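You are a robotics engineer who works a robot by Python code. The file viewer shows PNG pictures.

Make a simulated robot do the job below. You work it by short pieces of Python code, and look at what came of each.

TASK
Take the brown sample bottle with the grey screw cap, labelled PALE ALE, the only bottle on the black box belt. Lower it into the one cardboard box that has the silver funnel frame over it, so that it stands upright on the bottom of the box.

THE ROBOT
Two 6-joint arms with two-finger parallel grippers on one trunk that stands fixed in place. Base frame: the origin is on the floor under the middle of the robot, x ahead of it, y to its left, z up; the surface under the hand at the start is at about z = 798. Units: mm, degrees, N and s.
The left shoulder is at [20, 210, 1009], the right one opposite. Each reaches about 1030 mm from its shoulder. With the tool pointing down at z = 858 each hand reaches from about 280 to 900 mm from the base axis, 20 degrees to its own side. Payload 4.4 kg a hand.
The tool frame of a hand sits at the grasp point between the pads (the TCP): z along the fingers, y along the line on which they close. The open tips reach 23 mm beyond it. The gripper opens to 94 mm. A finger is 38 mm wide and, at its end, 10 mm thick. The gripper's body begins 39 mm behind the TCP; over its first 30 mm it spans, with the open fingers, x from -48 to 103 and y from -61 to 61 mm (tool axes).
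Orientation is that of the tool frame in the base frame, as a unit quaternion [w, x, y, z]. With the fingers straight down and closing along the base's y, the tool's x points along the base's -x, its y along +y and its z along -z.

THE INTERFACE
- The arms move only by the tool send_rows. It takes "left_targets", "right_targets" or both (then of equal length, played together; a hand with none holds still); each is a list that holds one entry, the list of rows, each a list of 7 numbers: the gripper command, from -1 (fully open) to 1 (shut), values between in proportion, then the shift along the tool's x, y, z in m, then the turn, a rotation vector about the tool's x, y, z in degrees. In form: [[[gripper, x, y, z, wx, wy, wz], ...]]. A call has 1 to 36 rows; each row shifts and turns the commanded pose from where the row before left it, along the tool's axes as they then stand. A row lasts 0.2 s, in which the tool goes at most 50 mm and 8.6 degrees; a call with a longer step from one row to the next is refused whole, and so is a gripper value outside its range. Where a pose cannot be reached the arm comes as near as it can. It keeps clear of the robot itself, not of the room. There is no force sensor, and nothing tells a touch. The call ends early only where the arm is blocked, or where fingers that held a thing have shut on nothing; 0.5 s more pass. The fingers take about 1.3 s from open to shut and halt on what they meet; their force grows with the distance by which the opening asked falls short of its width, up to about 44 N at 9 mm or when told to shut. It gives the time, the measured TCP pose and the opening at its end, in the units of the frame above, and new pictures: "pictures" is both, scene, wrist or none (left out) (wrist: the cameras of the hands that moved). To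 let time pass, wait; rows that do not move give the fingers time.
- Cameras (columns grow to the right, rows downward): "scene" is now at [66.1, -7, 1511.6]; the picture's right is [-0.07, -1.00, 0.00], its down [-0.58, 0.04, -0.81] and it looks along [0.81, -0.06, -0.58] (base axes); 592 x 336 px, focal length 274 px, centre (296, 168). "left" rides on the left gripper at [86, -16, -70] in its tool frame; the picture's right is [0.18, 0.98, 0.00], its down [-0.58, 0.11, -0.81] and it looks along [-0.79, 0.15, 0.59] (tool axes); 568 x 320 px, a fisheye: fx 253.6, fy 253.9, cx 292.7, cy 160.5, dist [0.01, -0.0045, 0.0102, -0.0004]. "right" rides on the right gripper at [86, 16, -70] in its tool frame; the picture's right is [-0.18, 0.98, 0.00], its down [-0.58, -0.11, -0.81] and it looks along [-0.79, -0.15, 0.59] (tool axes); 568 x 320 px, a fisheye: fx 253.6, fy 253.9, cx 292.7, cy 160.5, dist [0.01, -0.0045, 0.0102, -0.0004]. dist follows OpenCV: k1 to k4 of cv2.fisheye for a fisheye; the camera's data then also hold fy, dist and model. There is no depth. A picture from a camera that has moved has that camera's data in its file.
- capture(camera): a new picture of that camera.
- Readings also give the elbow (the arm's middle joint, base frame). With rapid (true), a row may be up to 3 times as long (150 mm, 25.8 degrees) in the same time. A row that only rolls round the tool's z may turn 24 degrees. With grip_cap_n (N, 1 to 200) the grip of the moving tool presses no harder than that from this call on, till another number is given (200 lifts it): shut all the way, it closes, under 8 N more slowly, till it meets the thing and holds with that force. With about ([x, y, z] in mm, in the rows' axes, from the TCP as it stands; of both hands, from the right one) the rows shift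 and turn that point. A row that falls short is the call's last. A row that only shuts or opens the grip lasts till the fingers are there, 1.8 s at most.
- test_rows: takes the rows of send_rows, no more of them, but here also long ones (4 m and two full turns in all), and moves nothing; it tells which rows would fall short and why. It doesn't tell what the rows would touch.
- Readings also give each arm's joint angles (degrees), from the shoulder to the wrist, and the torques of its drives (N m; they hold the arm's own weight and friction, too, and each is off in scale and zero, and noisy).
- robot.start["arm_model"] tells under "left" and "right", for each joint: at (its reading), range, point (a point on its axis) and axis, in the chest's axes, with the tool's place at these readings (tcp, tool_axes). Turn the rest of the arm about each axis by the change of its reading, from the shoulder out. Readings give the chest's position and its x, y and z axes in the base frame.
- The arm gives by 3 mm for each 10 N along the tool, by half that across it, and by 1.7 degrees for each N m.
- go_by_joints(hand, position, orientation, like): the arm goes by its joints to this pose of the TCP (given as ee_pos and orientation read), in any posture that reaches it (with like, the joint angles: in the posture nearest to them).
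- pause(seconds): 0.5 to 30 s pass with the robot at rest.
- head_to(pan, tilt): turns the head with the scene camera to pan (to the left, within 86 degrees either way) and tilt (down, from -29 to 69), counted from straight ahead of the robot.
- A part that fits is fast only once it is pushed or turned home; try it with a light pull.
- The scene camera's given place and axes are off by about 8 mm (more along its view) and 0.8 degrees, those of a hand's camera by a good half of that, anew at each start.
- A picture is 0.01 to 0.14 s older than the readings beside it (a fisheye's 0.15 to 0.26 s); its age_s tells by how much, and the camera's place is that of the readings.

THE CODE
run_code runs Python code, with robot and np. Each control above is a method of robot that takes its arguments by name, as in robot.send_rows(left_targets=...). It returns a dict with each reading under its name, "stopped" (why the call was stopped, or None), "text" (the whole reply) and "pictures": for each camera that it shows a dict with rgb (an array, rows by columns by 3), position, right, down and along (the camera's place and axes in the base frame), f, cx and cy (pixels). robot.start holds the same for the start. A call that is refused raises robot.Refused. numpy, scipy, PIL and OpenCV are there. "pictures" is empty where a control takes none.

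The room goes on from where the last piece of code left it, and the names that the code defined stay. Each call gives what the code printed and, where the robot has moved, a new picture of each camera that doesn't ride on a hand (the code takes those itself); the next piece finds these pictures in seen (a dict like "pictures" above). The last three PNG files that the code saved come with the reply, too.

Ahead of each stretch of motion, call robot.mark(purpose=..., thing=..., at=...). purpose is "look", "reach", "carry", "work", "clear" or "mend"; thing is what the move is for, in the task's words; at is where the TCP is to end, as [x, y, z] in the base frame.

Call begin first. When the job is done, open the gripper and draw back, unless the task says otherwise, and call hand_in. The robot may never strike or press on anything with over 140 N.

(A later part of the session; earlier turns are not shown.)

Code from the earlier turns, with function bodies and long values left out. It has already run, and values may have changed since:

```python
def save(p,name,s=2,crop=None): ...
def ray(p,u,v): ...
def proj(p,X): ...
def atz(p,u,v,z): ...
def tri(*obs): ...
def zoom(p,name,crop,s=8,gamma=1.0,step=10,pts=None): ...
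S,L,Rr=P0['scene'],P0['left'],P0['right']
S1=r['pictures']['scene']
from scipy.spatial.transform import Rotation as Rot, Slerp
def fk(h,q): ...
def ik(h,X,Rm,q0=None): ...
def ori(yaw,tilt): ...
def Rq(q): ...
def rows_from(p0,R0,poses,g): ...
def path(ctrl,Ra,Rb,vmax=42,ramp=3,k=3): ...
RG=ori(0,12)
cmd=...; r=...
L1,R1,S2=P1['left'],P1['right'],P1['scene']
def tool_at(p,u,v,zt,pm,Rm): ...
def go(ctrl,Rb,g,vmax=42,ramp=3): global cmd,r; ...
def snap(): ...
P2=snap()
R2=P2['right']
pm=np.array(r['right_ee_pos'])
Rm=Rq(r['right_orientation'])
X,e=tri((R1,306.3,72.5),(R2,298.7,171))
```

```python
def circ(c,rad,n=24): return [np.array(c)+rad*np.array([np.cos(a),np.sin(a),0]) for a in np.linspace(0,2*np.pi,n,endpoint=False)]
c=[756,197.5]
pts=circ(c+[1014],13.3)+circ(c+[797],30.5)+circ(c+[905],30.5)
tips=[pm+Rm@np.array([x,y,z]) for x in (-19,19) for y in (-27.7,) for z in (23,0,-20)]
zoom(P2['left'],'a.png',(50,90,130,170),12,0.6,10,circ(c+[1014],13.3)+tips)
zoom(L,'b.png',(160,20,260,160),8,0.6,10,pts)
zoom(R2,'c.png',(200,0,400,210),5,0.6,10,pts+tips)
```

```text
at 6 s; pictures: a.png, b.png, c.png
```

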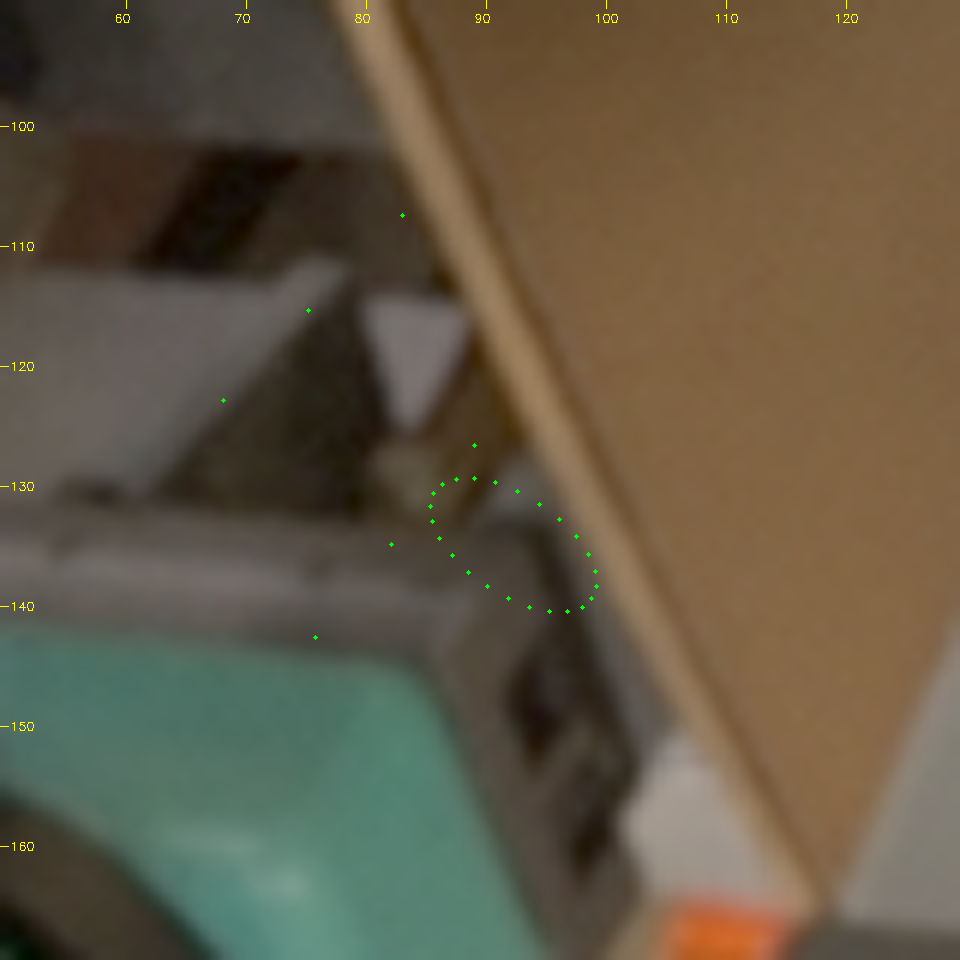

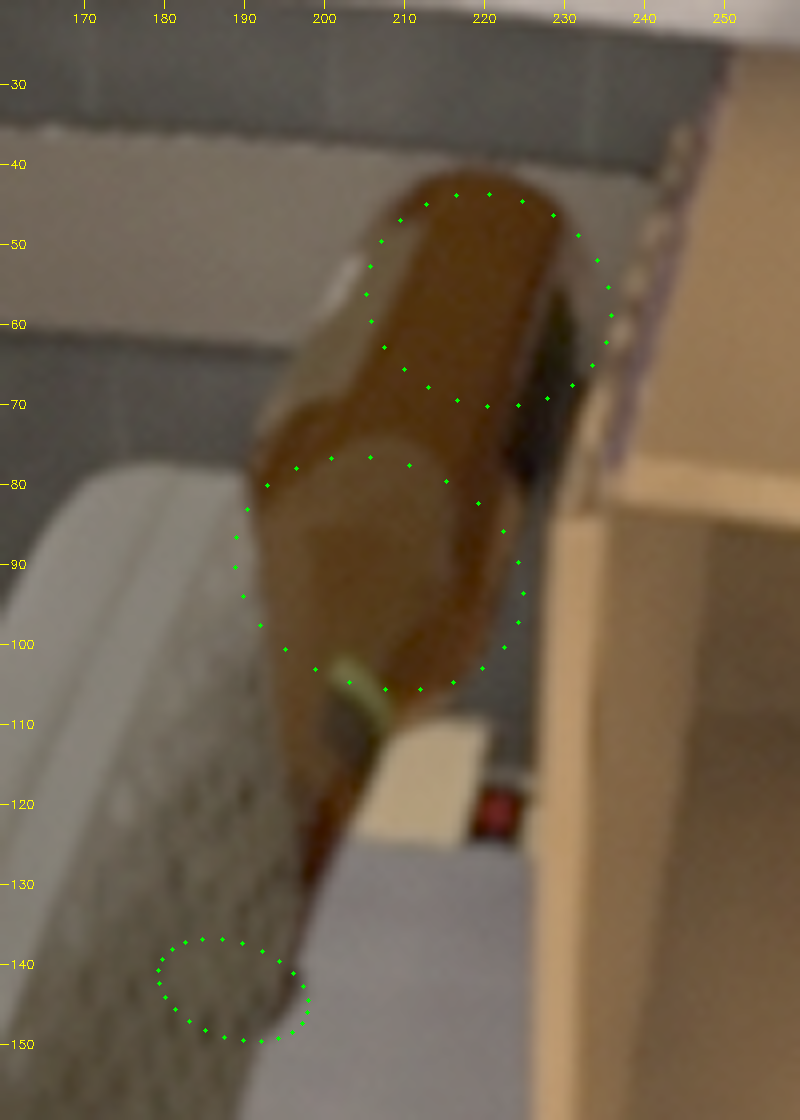

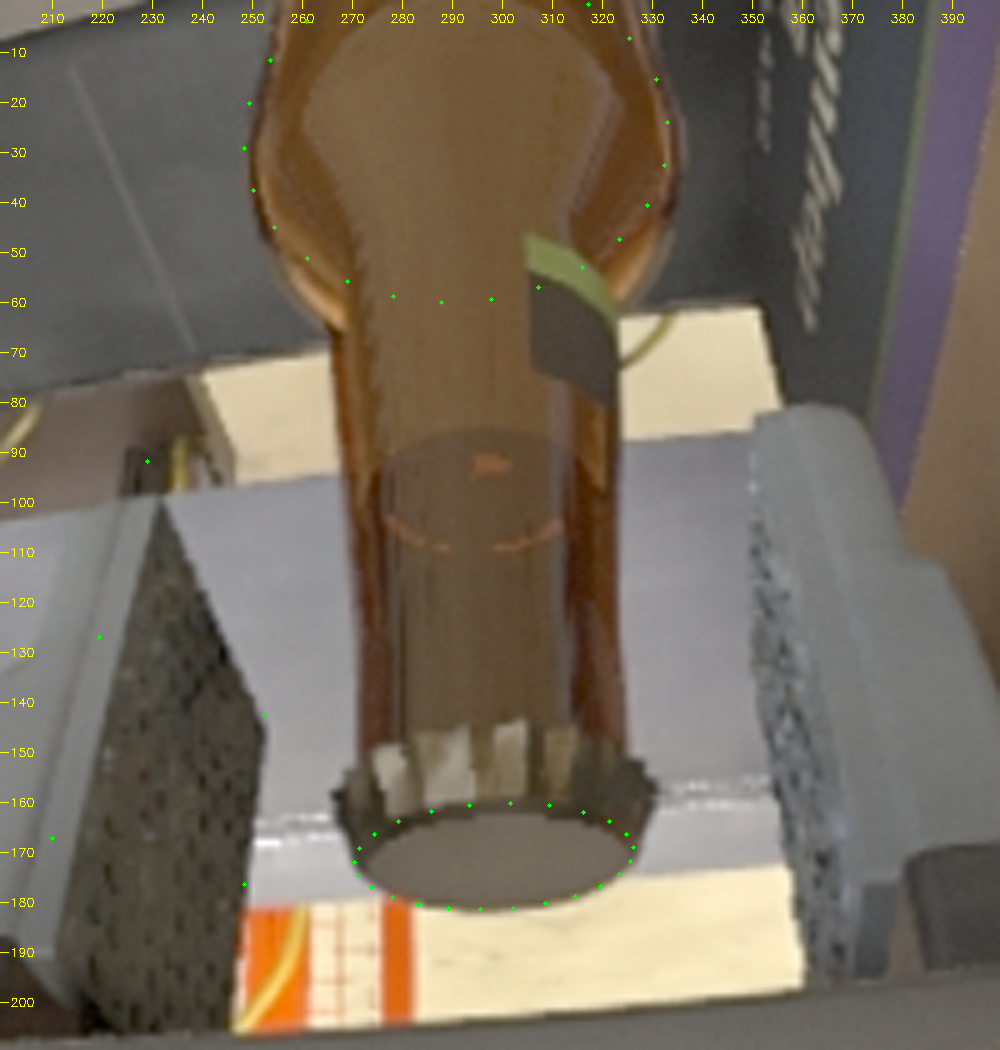

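```python
robot.mark(purpose='reach',thing='brown sample bottle',at=[753,198,1002])
tg=np.array([752.5,197.3,1003])
ps=[((cmd[0]+tg)/2,RG),(tg,RG),(tg,RG)]
r=robot.send_rows(right_targets=[rows_from(cmd[0],cmd[1],ps,[-0.15,-0.05,1])[:2]+[[1,0,0,0,0,0,0]]]);cmd=ps[-1]
print(r['stopped'],r['right_ee_pos'],r['right_orientation'],r['right_finger_gap'],r['right_joint torques'])
grasp=r
P3=snap();save(P3['right'],'a.png',3)
```

```text
None [753.1, 197.7, 1003.3] [0.102, -0.001, 0.995, -0.001] 31.2 [-11.53, -36.02, -1.57, -9.98, -1.38, 0.24, 0.1]
at 8 s; pictures: scene, a.png
```

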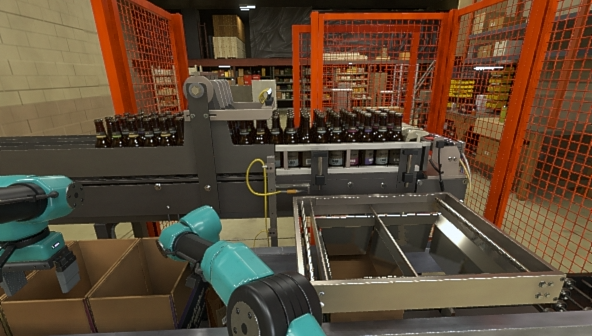

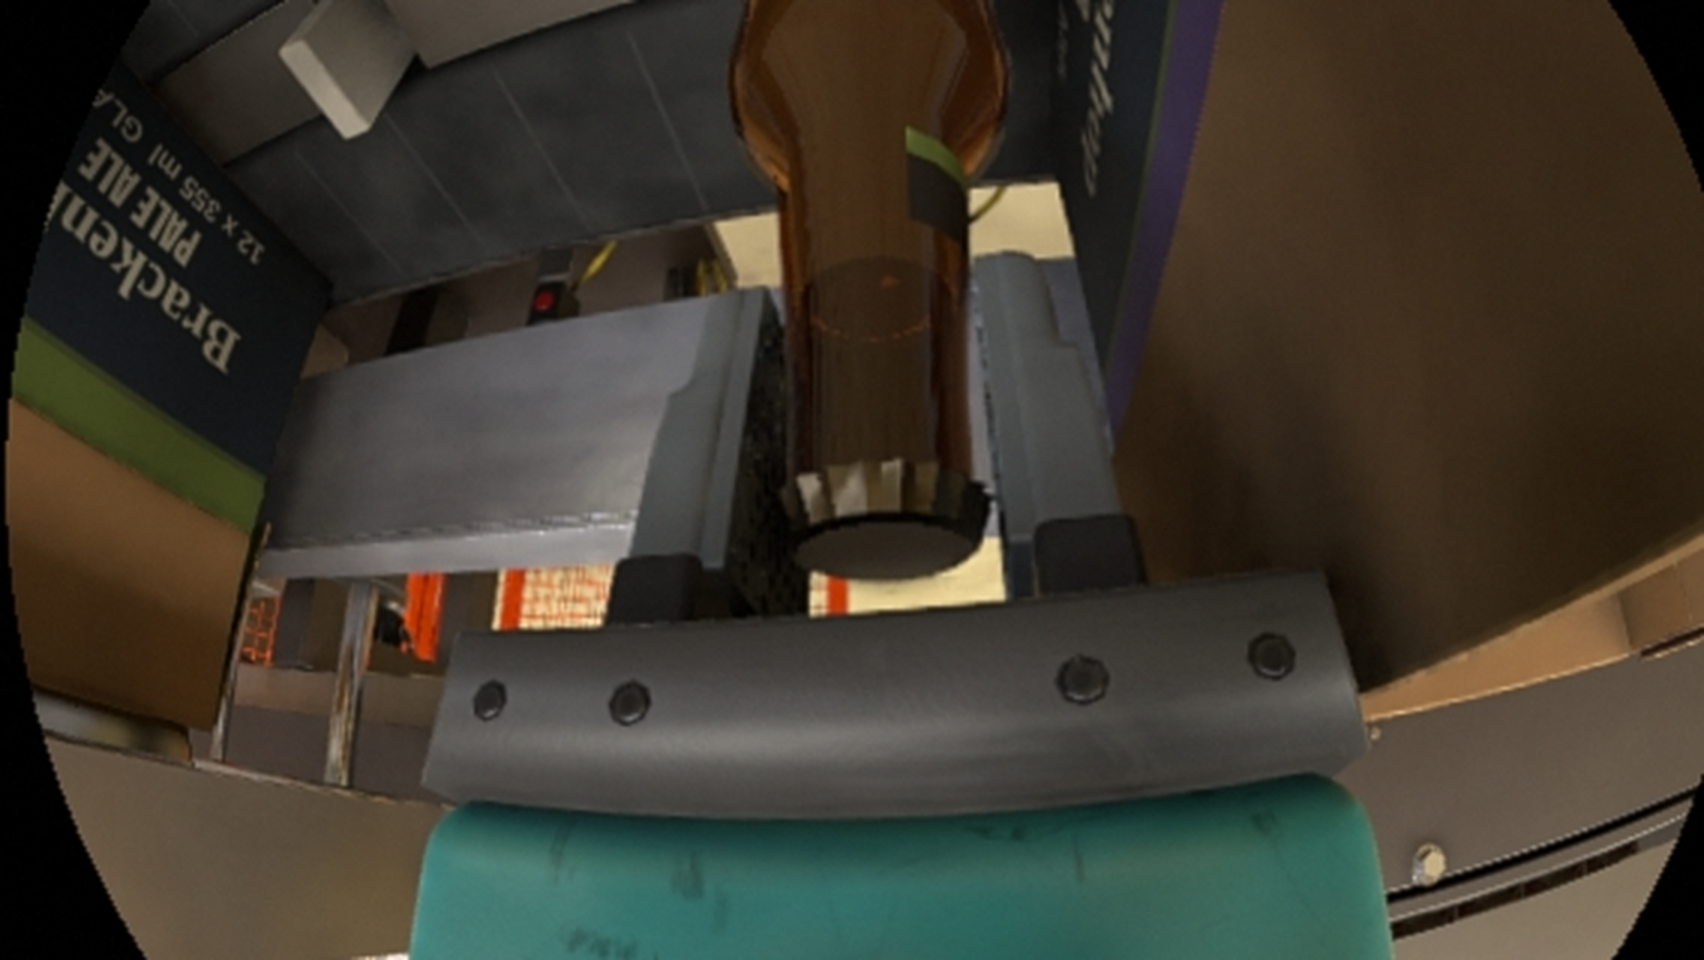

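```python
robot.mark(purpose='carry',thing='brown sample bottle',at=[675,15,1375])
ok=go([[752,196,1070],[725,150,1200],[680,70,1350],[675,15,1375]],RG,1,30,4)
if ok:
    P4=snap();save(P4['right'],'a.png',2);save(P4['left'],'b.png',3);save(P4['scene'],'c.png',3)
```

```text
right hand would fall short: row 16 (row 16: the arm is stretched; short by 11.0 mm and 0.0 degrees; no clear posture reaches the last pose from here; it does with the tool turned by [21.0, -21.0, 4.0] degrees about the base axes)
at 8 s; pictures: scene
```

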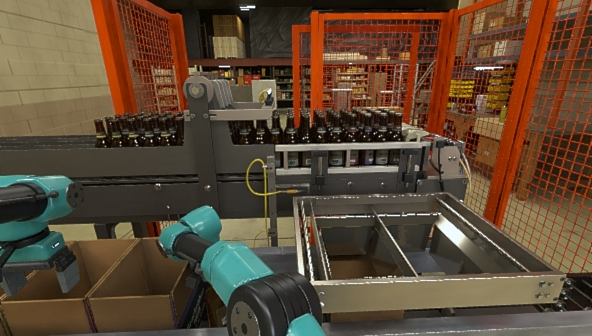

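```python
robot.mark(purpose='carry',thing='brown sample bottle',at=[640,15,1375])
ok=go([[750,196,1070],[705,150,1200],[645,70,1350],[640,15,1375]],RG,1,30,4)
if ok:
    P4=snap();save(P4['right'],'a.png',2);save(P4['left'],'b.png',3);save(P4['scene'],'c.png',3)
```

```text
18 rows None [639.8, 15.1, 1374.9] [0.102, -0.001, 0.995, 0.0] 31.2 [-10.49, -26.74, -1.51, -10.31, -1.67, -0.06, 0.15] [-39.5, 41.8, 0.0, 41.9, -23.3, 98.9, 34.1]
at 12 s; pictures: scene, a.png, b.png, c.png
```

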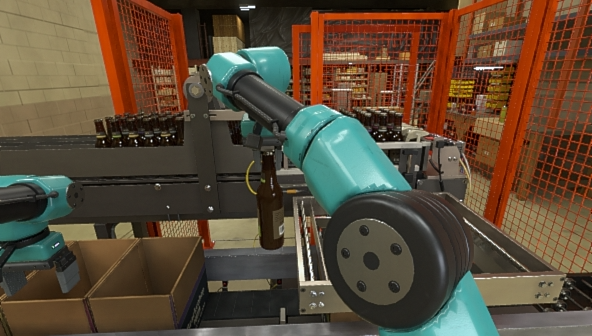

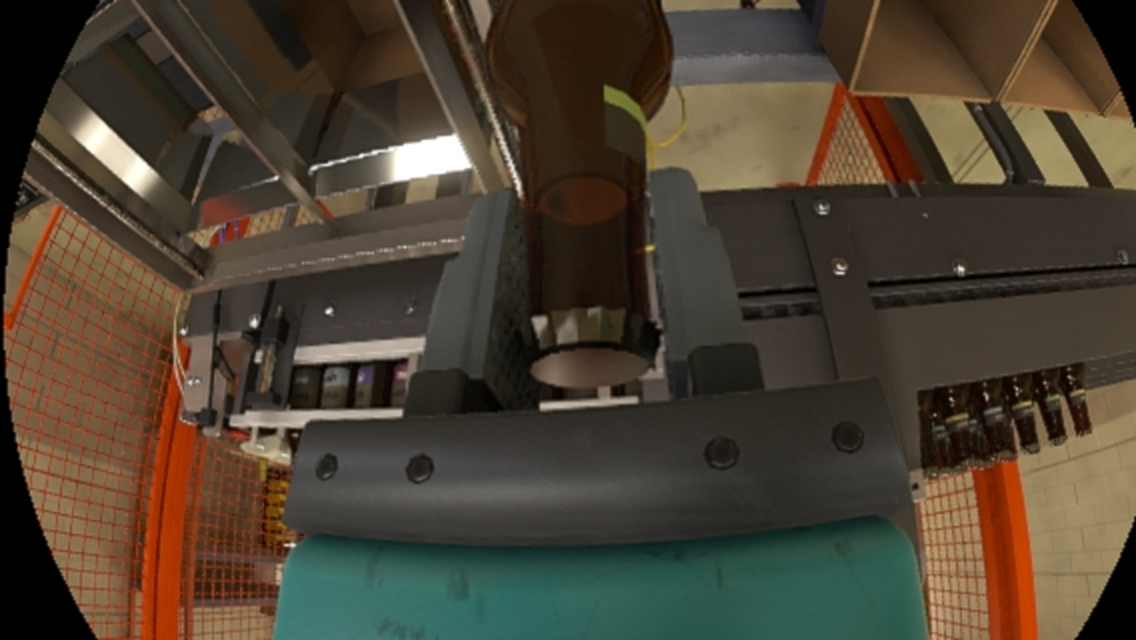

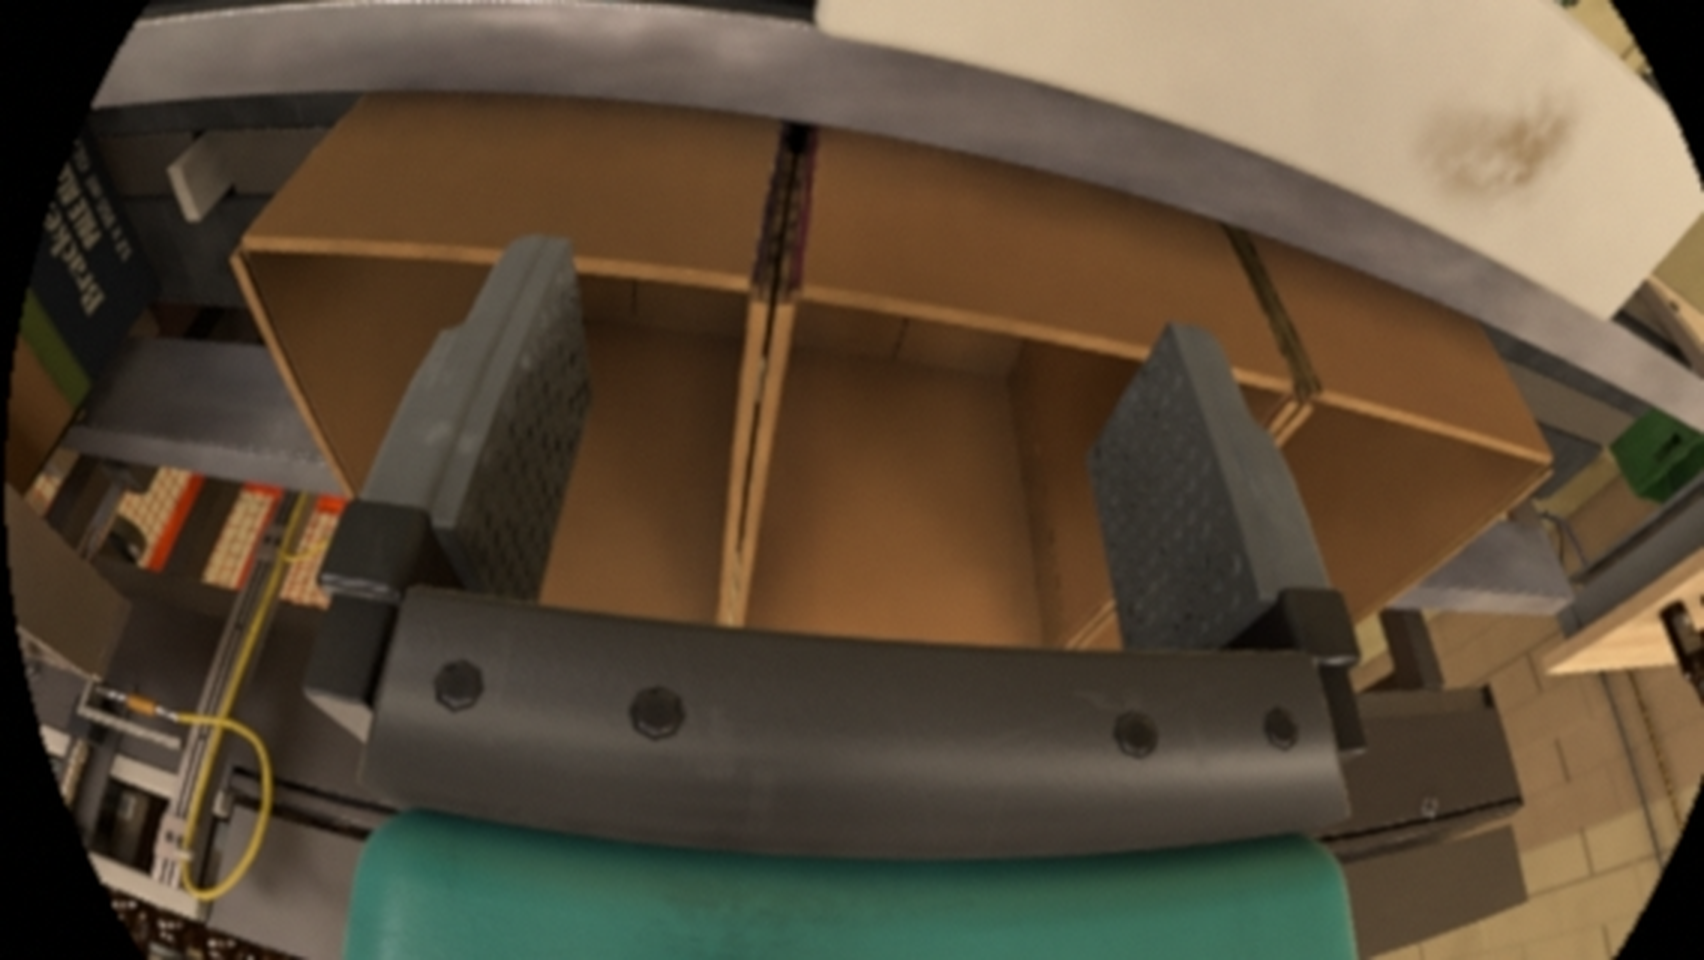

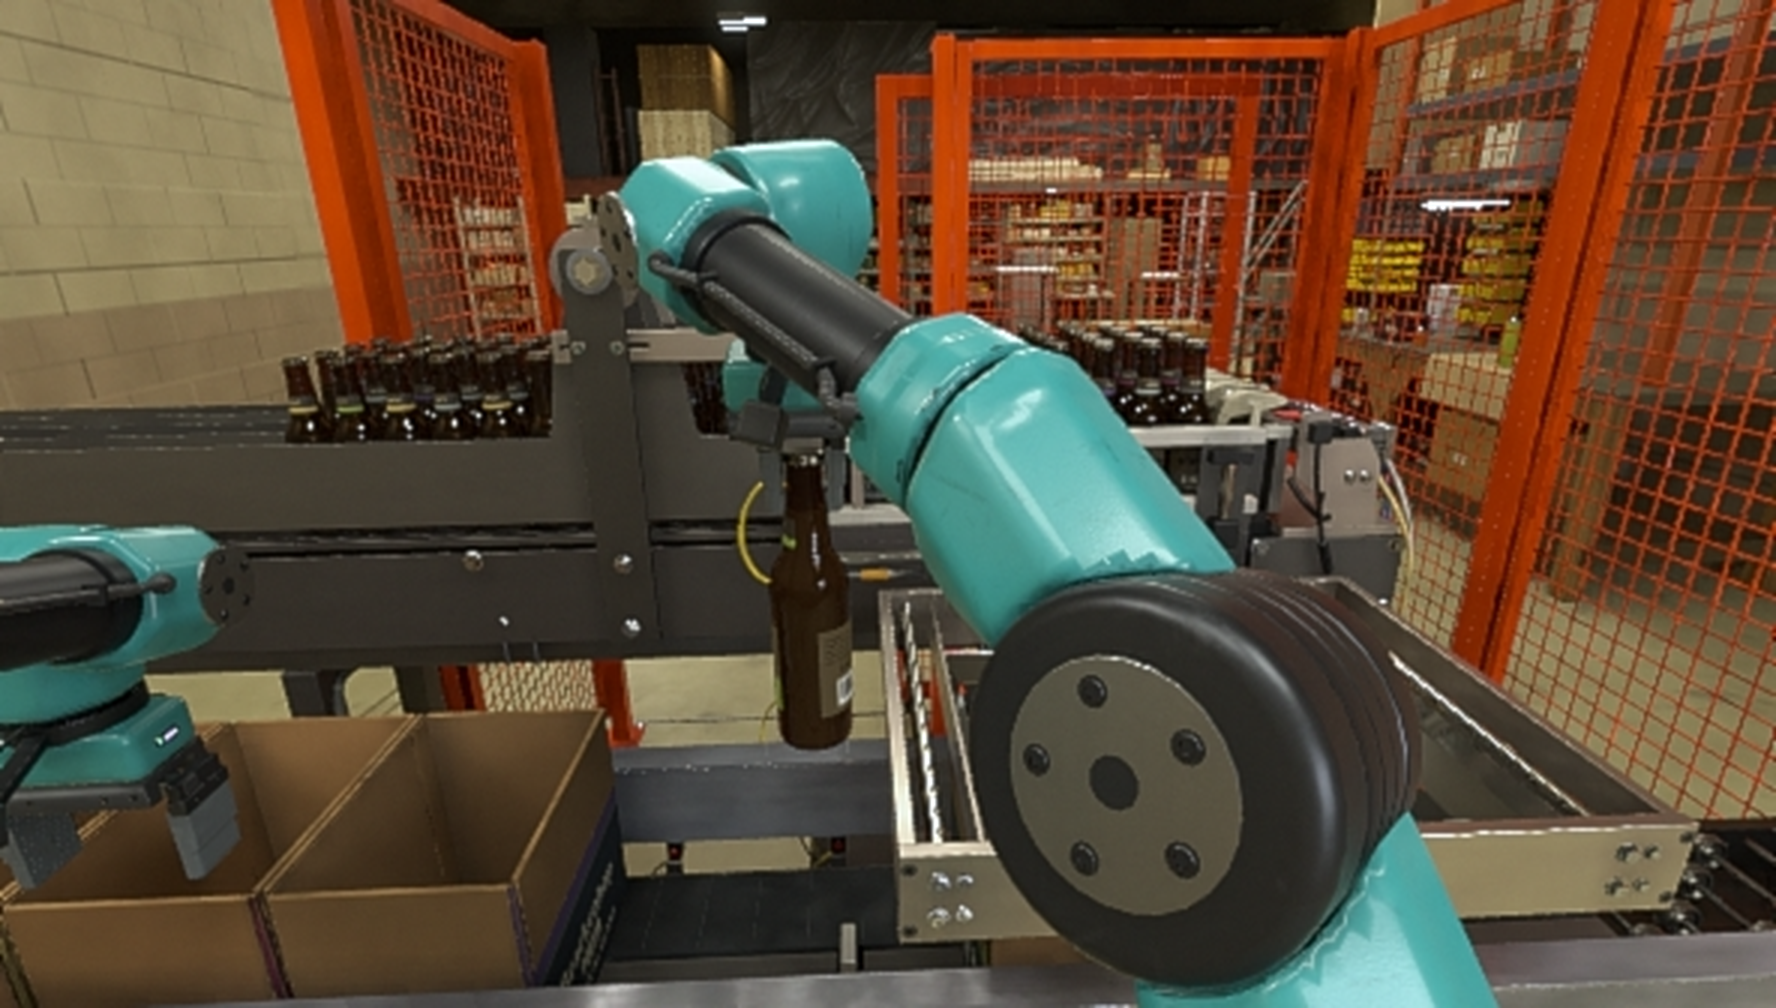

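```python
ctrl=[[655,-90,1378],[680,-215,1378],[725,-221,1310],[765,-221,1235],[767,-221,1160]]
print(np.array([x for x,_ in path([cmd[0]]+ctrl,RG,RG,30,4)]))
robot.mark(purpose='carry',thing='brown sample bottle',at=[767,-221,1160])
ok=go(ctrl,RG,1,30,4)
if ok:
    P5=snap();zoom(P5['right'],'a.png',(0,0,568,320),3,0.6,20);save(P5['scene'],'c.png',3)
```

```text
[[ 641.1    7.6 1375.2]
 [ 643.2   -7.1 1375.6]
 [ 646.6  -29.2 1376.1]
 [ 651.3  -58.6 1376.6]
 [ 656.4  -88.  1376.7]
 [ 662.2 -117.3 1376. ]
 [ 668.9 -146.2 1374.1]
 [ 677.3 -174.5 1369.7]
 [ 689.  -199.6 1359.3]
 [ 704.5 -215.  1339.5]
 [ 720.3 -219.4 1314.7]
 [ 735.2 -220.4 1288.9]
 [ 748.  -220.8 1262. ]
 [ 757.3 -220.9 1233.7]
 [ 763.3 -221.  1204.5]
 [ 765.8 -221.  1182.3]
 [ 766.7 -221.  1167.4]
 [ 767.  -221.  1160. ]]
18 rows None [767.4, -219.6, 1160.7] [0.102, -0.001, 0.995, 0.0] 31.2 [-12.92, -31.38, -1.44, -12.06, -1.65, -0.04, 0.06] [-13.4, 41.2, 0.0, 61.9, -23.4, 71.0, 17.6]
at 16 s; pictures: scene, a.png, c.png
```

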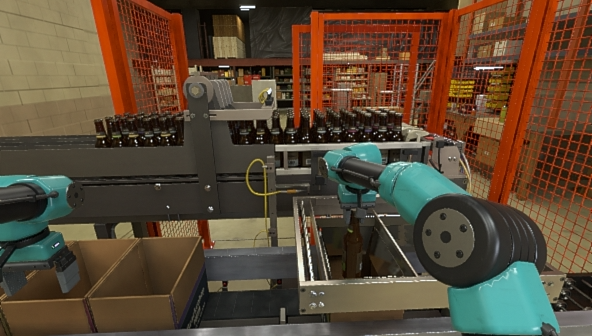

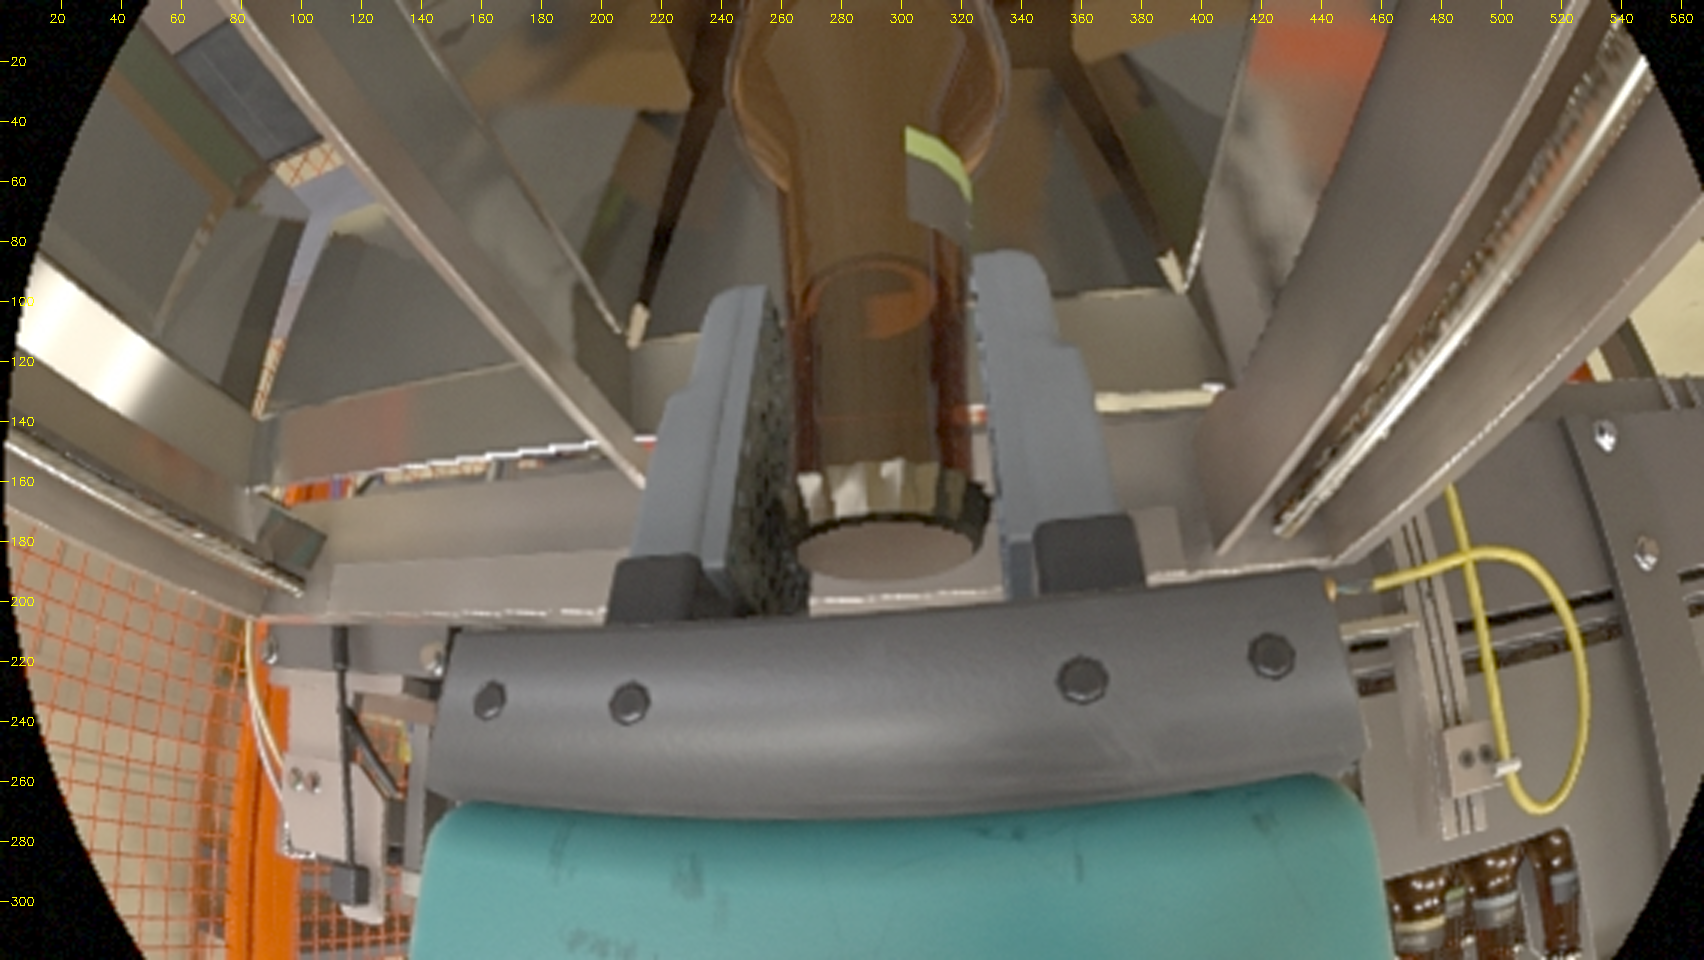

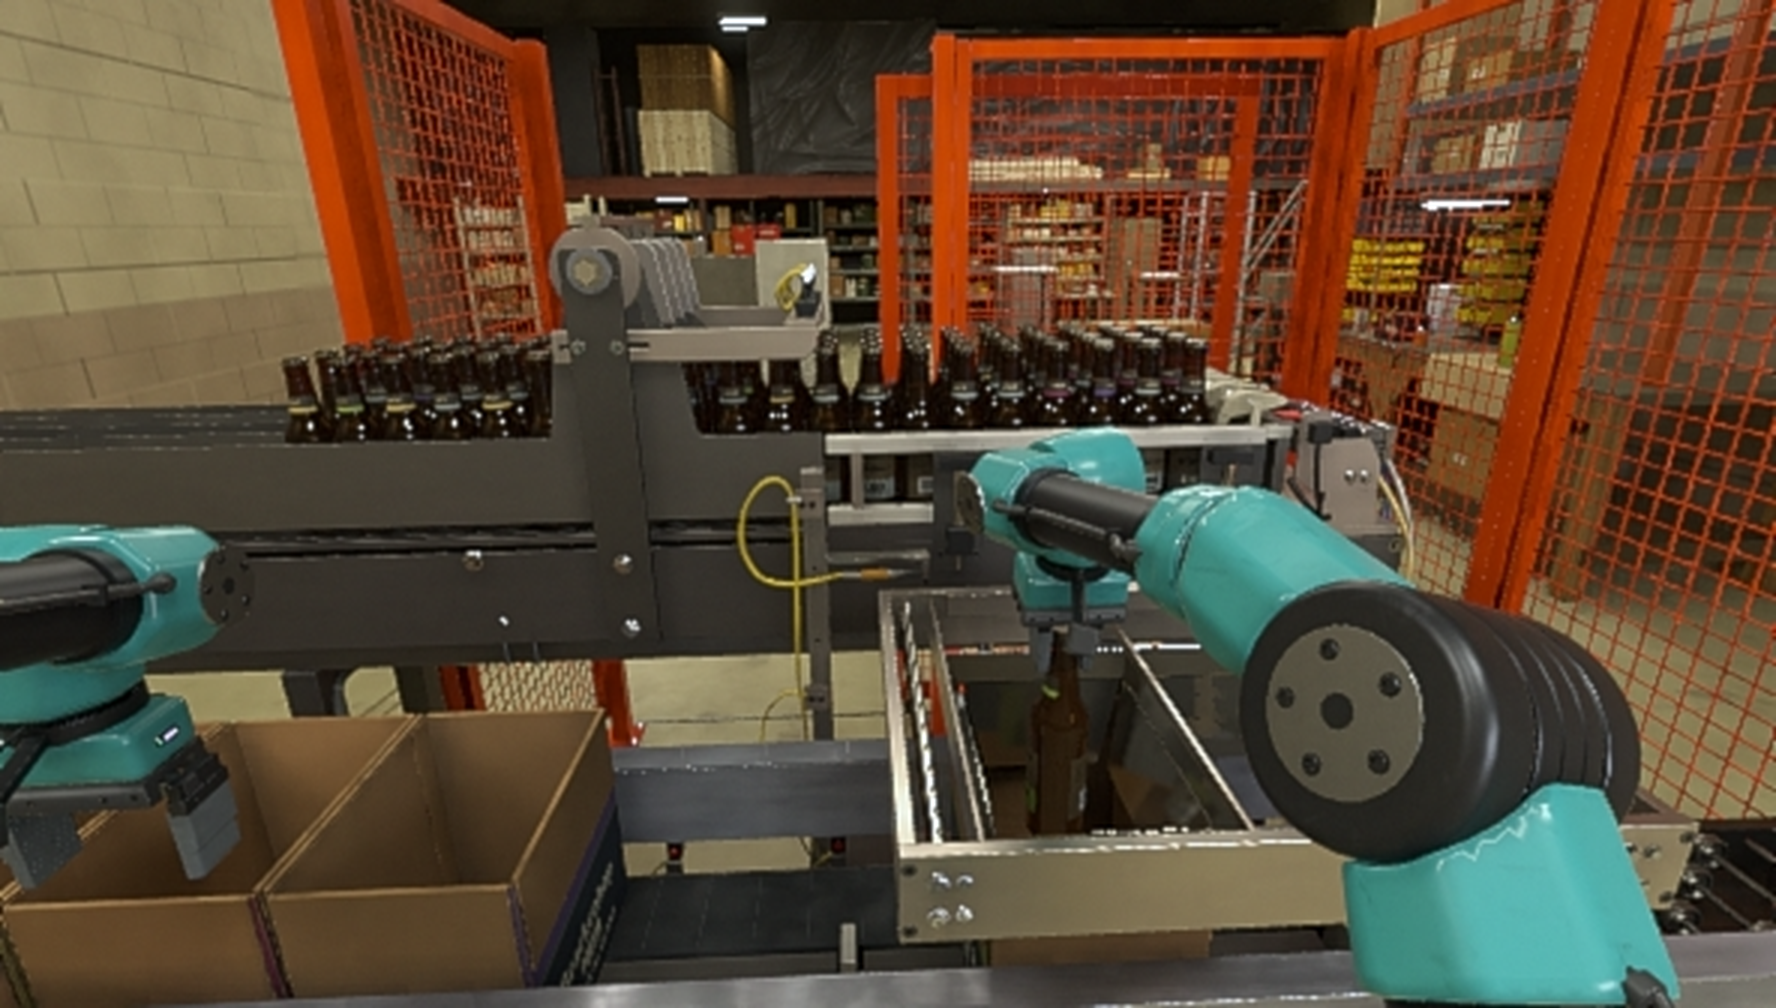

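```python
R5=P5['right'];R4=P4['right']
print('funnel far right',tri((Rr,246,205),(R5,208,112),(R4,153,85)))
print('funnel far left',tri((Rr,386,191),(R5,390,89)))
print('flap low left',tri((Rr,358,133.5),(R5,349,23)))
print('plate end',tri((S2,310,199),(R5,406,184)))
print('frame corner',tri((S2,293.5,196.5),(R5,447,187),(L,83,243)))
for y in (-105,-110,-115): print(y,[(lambda o,d:o+d*(y-o[1])/d[1])(*ray(p,u,v)) for p,u,v in ((R5,406,184),(R5,524,2),(Rr,551,31),(Rr,469,180))])
q,e=ik('right',np.array([767,-223,1005]),RG);p,R,pts=fk('right',q)
# wrist axis
q2=q.copy();q2[5]+=1;_,Rb,_=fk('right',q2);ax=Rot.from_matrix(Rb@R.T).as_rotvec();ax/=np.linalg.norm(ax)
print(q,pts[3],pts[5],pts[5]+112*ax,pts[5]+90*ax)
zoom(S1,'a.png',(60,160,190,300),7,0.7,10)
```

```text
funnel far right (array([ 858.1, -322. , 1057.8]), [4.8, 0.6, 4.2])
funnel far left (array([ 880.8, -132.1, 1041.7]), [1.4, 1.4])
flap low left (array([ 848.6, -161.3,  962.6]), [0.2, 0.2])
plate end (array([ 947.2, -117.6, 1125.7]), [2.1, 2.1])
frame corner (array([ 966.2,  -57.9, 1130.9]), [4.6, 2.1, 2.7])
-105 [array([ 991. , -105. , 1114.4]), array([ 718. , -105. , 1123.8]), array([ 611.5, -105. , 1124. ]), array([ 728. , -105. , 1121.8])]
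-110 [array([ 974.7, -110. , 1119.4]), array([ 715.5, -110. , 1128.3]), array([ 609.8, -110. , 1127.8]), array([ 720.5, -110. , 1125.7])]
-115 [array([ 958.5, -115. , 1124.3]), array([ 713. , -115. , 1132.7]), array([ 608.1, -115. , 1131.6]), array([ 712.9, -115. , 1129.6])]
[ -8.7  44.7   0.   78.4 -27.9  50.9  23.2] [ 373.9 -262.9 1312.6] [ 730.2 -223.  1178.1] [ 687.  -120.1 1168.9] [ 695.5 -140.3 1170.7]
at 16 s; pictures: a.png
```

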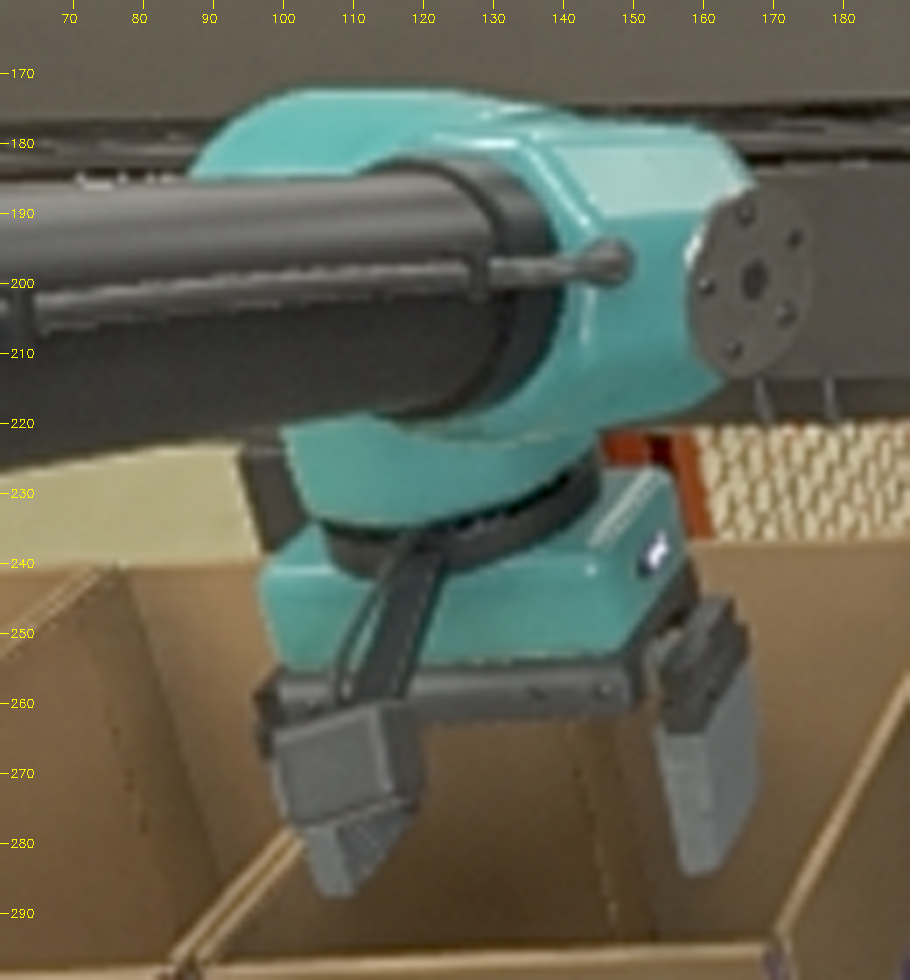

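```python
robot.mark(purpose='carry',thing='brown sample bottle',at=[768,-223,1006])
ok=go([[768,-224,1100],[768,-224,1016]],RG,1,26,3)
if ok and not r['stopped']:
    go([[768,-224,1007]],RG,1,3.1,1)
    P6=snap();zoom(P6['right'],'a.png',(0,0,568,320),3,0.6,20);save(P6['scene'],'c.png',3)
```

```text
8 rows None [767.6, -223.9, 1016.9] [0.102, -0.001, 0.995, 0.0] 31.2 [-13.47, -32.98, -1.43, -11.67, -1.47, 0.03, 0.07] [-9.0, 44.3, 0.0, 77.1, -27.3, 52.6, 22.4]
3 rows None [768.9, -223.9, 1011.1] [0.103, -0.001, 0.995, 0.0] 31.2 [-9.89, -24.86, -1.49, -6.53, -0.77, 0.32, 0.12] [-8.9, 44.6, 0.0, 77.3, -27.4, 52.1, 22.5]
at 19 s; pictures: scene, a.png, c.png
```

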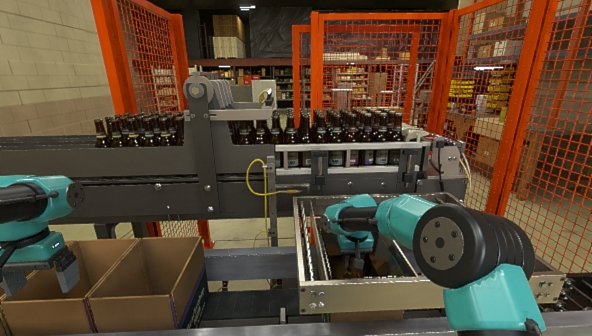

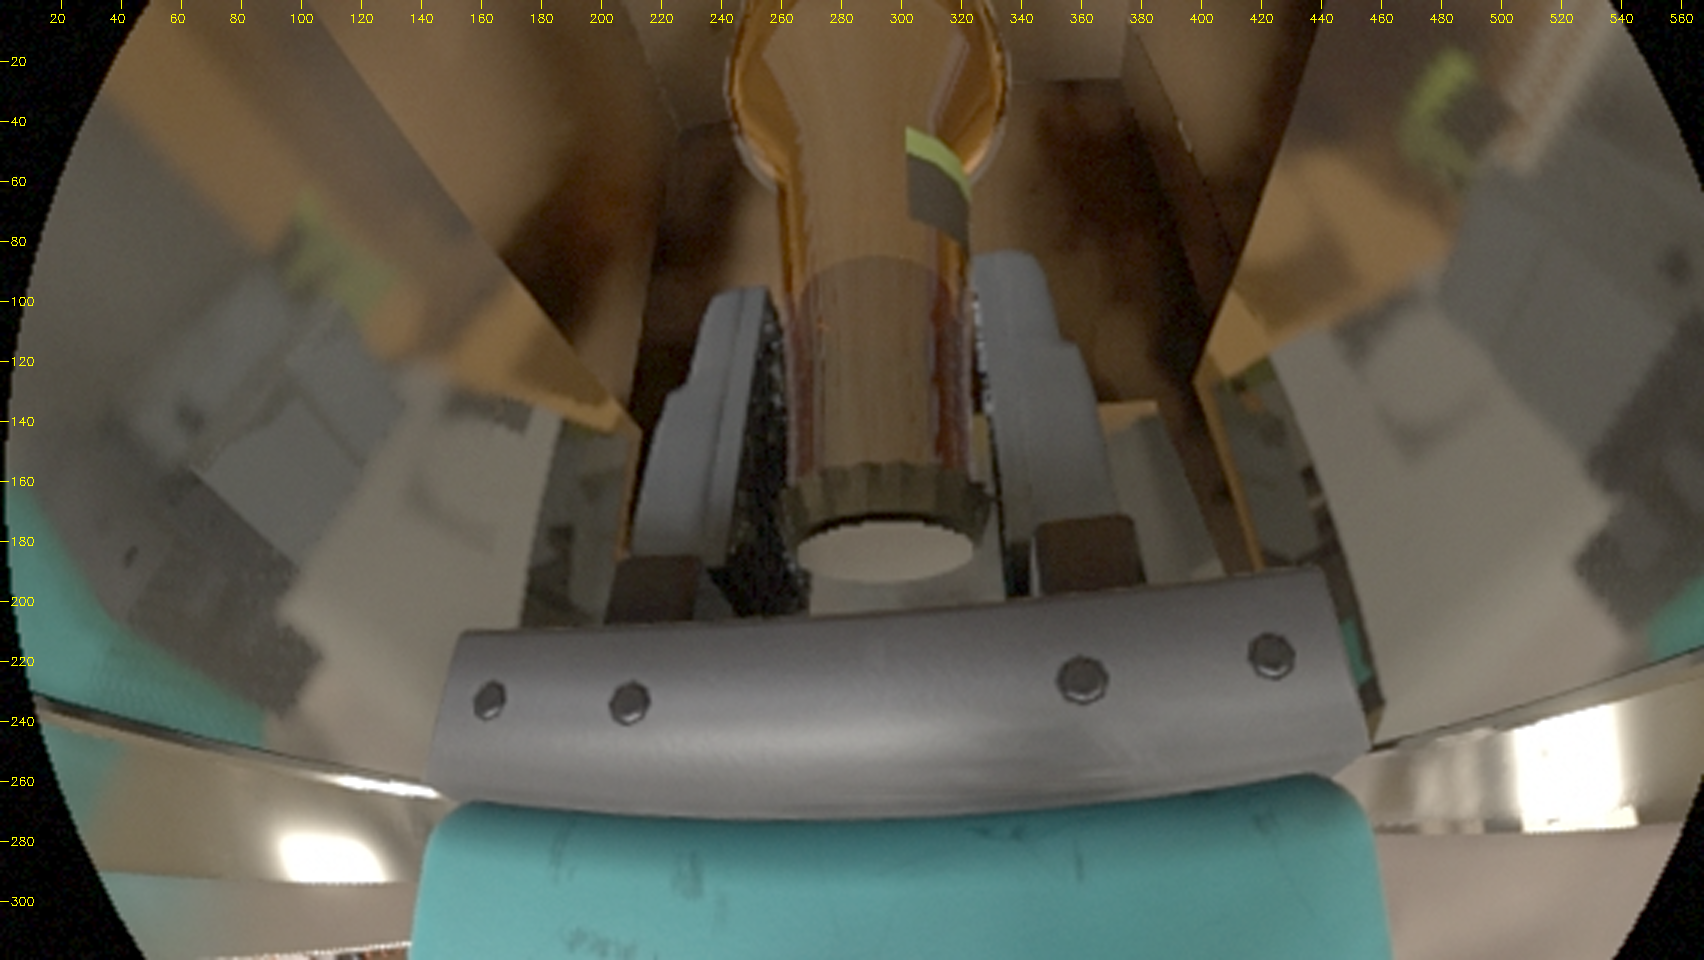

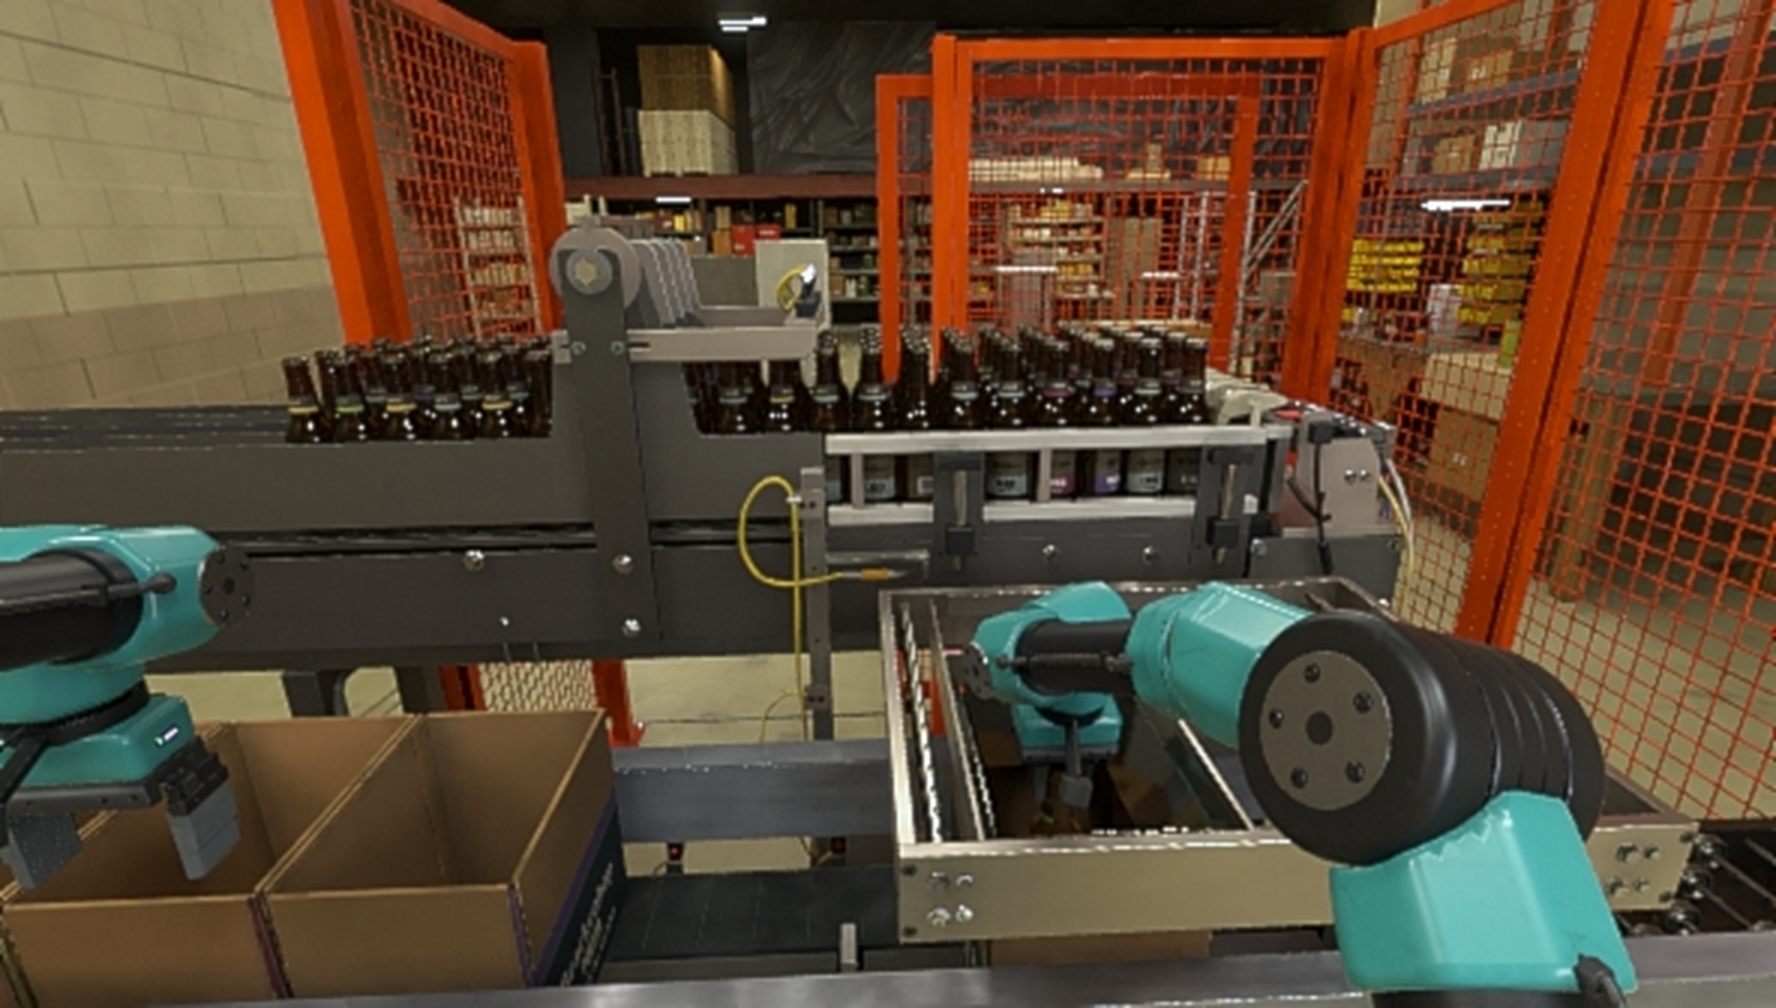

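```python
robot.mark(purpose='clear',thing='brown sample bottle',at=[685,-223,1195])
r=robot.send_rows(right_targets=[[[-0.2,0,0,0,0,0,0]]])
print(r['stopped'],r['right_ee_pos'],r['right_finger_gap'],r['right_joint torques'])
P7=snap();zoom(P7['right'],'a.png',(0,0,568,320),2,0.6,20)
if r['right_finger_gap']>50:
    ps=path([cmd[0],[766,-224,1070],[755,-224,1150],[685,-223,1195]],RG,RG,32,3)
    f=[np.clip((x[2]-1060)/(1195-1060),0,1) for x,_ in ps]
    ps=[(x,ori(0,12*(1-fi))) for (x,_),fi in zip(ps,f)]
    rr=rows_from(cmd[0],cmd[1],ps,[max(-1,-0.2-0.8*fi) for fi in f])
    r=robot.send_rows(right_targets=[rr]);cmd=ps[-1]
    print(r['stopped'],r['right_ee_pos'],r['right_finger_gap'])
    P8=snap();c=[769,-224]
    zoom(P8['right'],'b.png',(140,0,460,200),5,0.55,20,circ(c+[1024],13.3,12)+circ(c+[805],30.5,12));save(P8['scene'],'c.png',3)
```

```text
None [768.5, -223.2, 1009.0] 56.2 [-11.84, -29.88, -1.44, -8.94, -1.23, 0.0, 0.14]
None [684.0, -222.4, 1195.4] 92.5
at 22 s; pictures: scene, a.png, b.png, c.png
```

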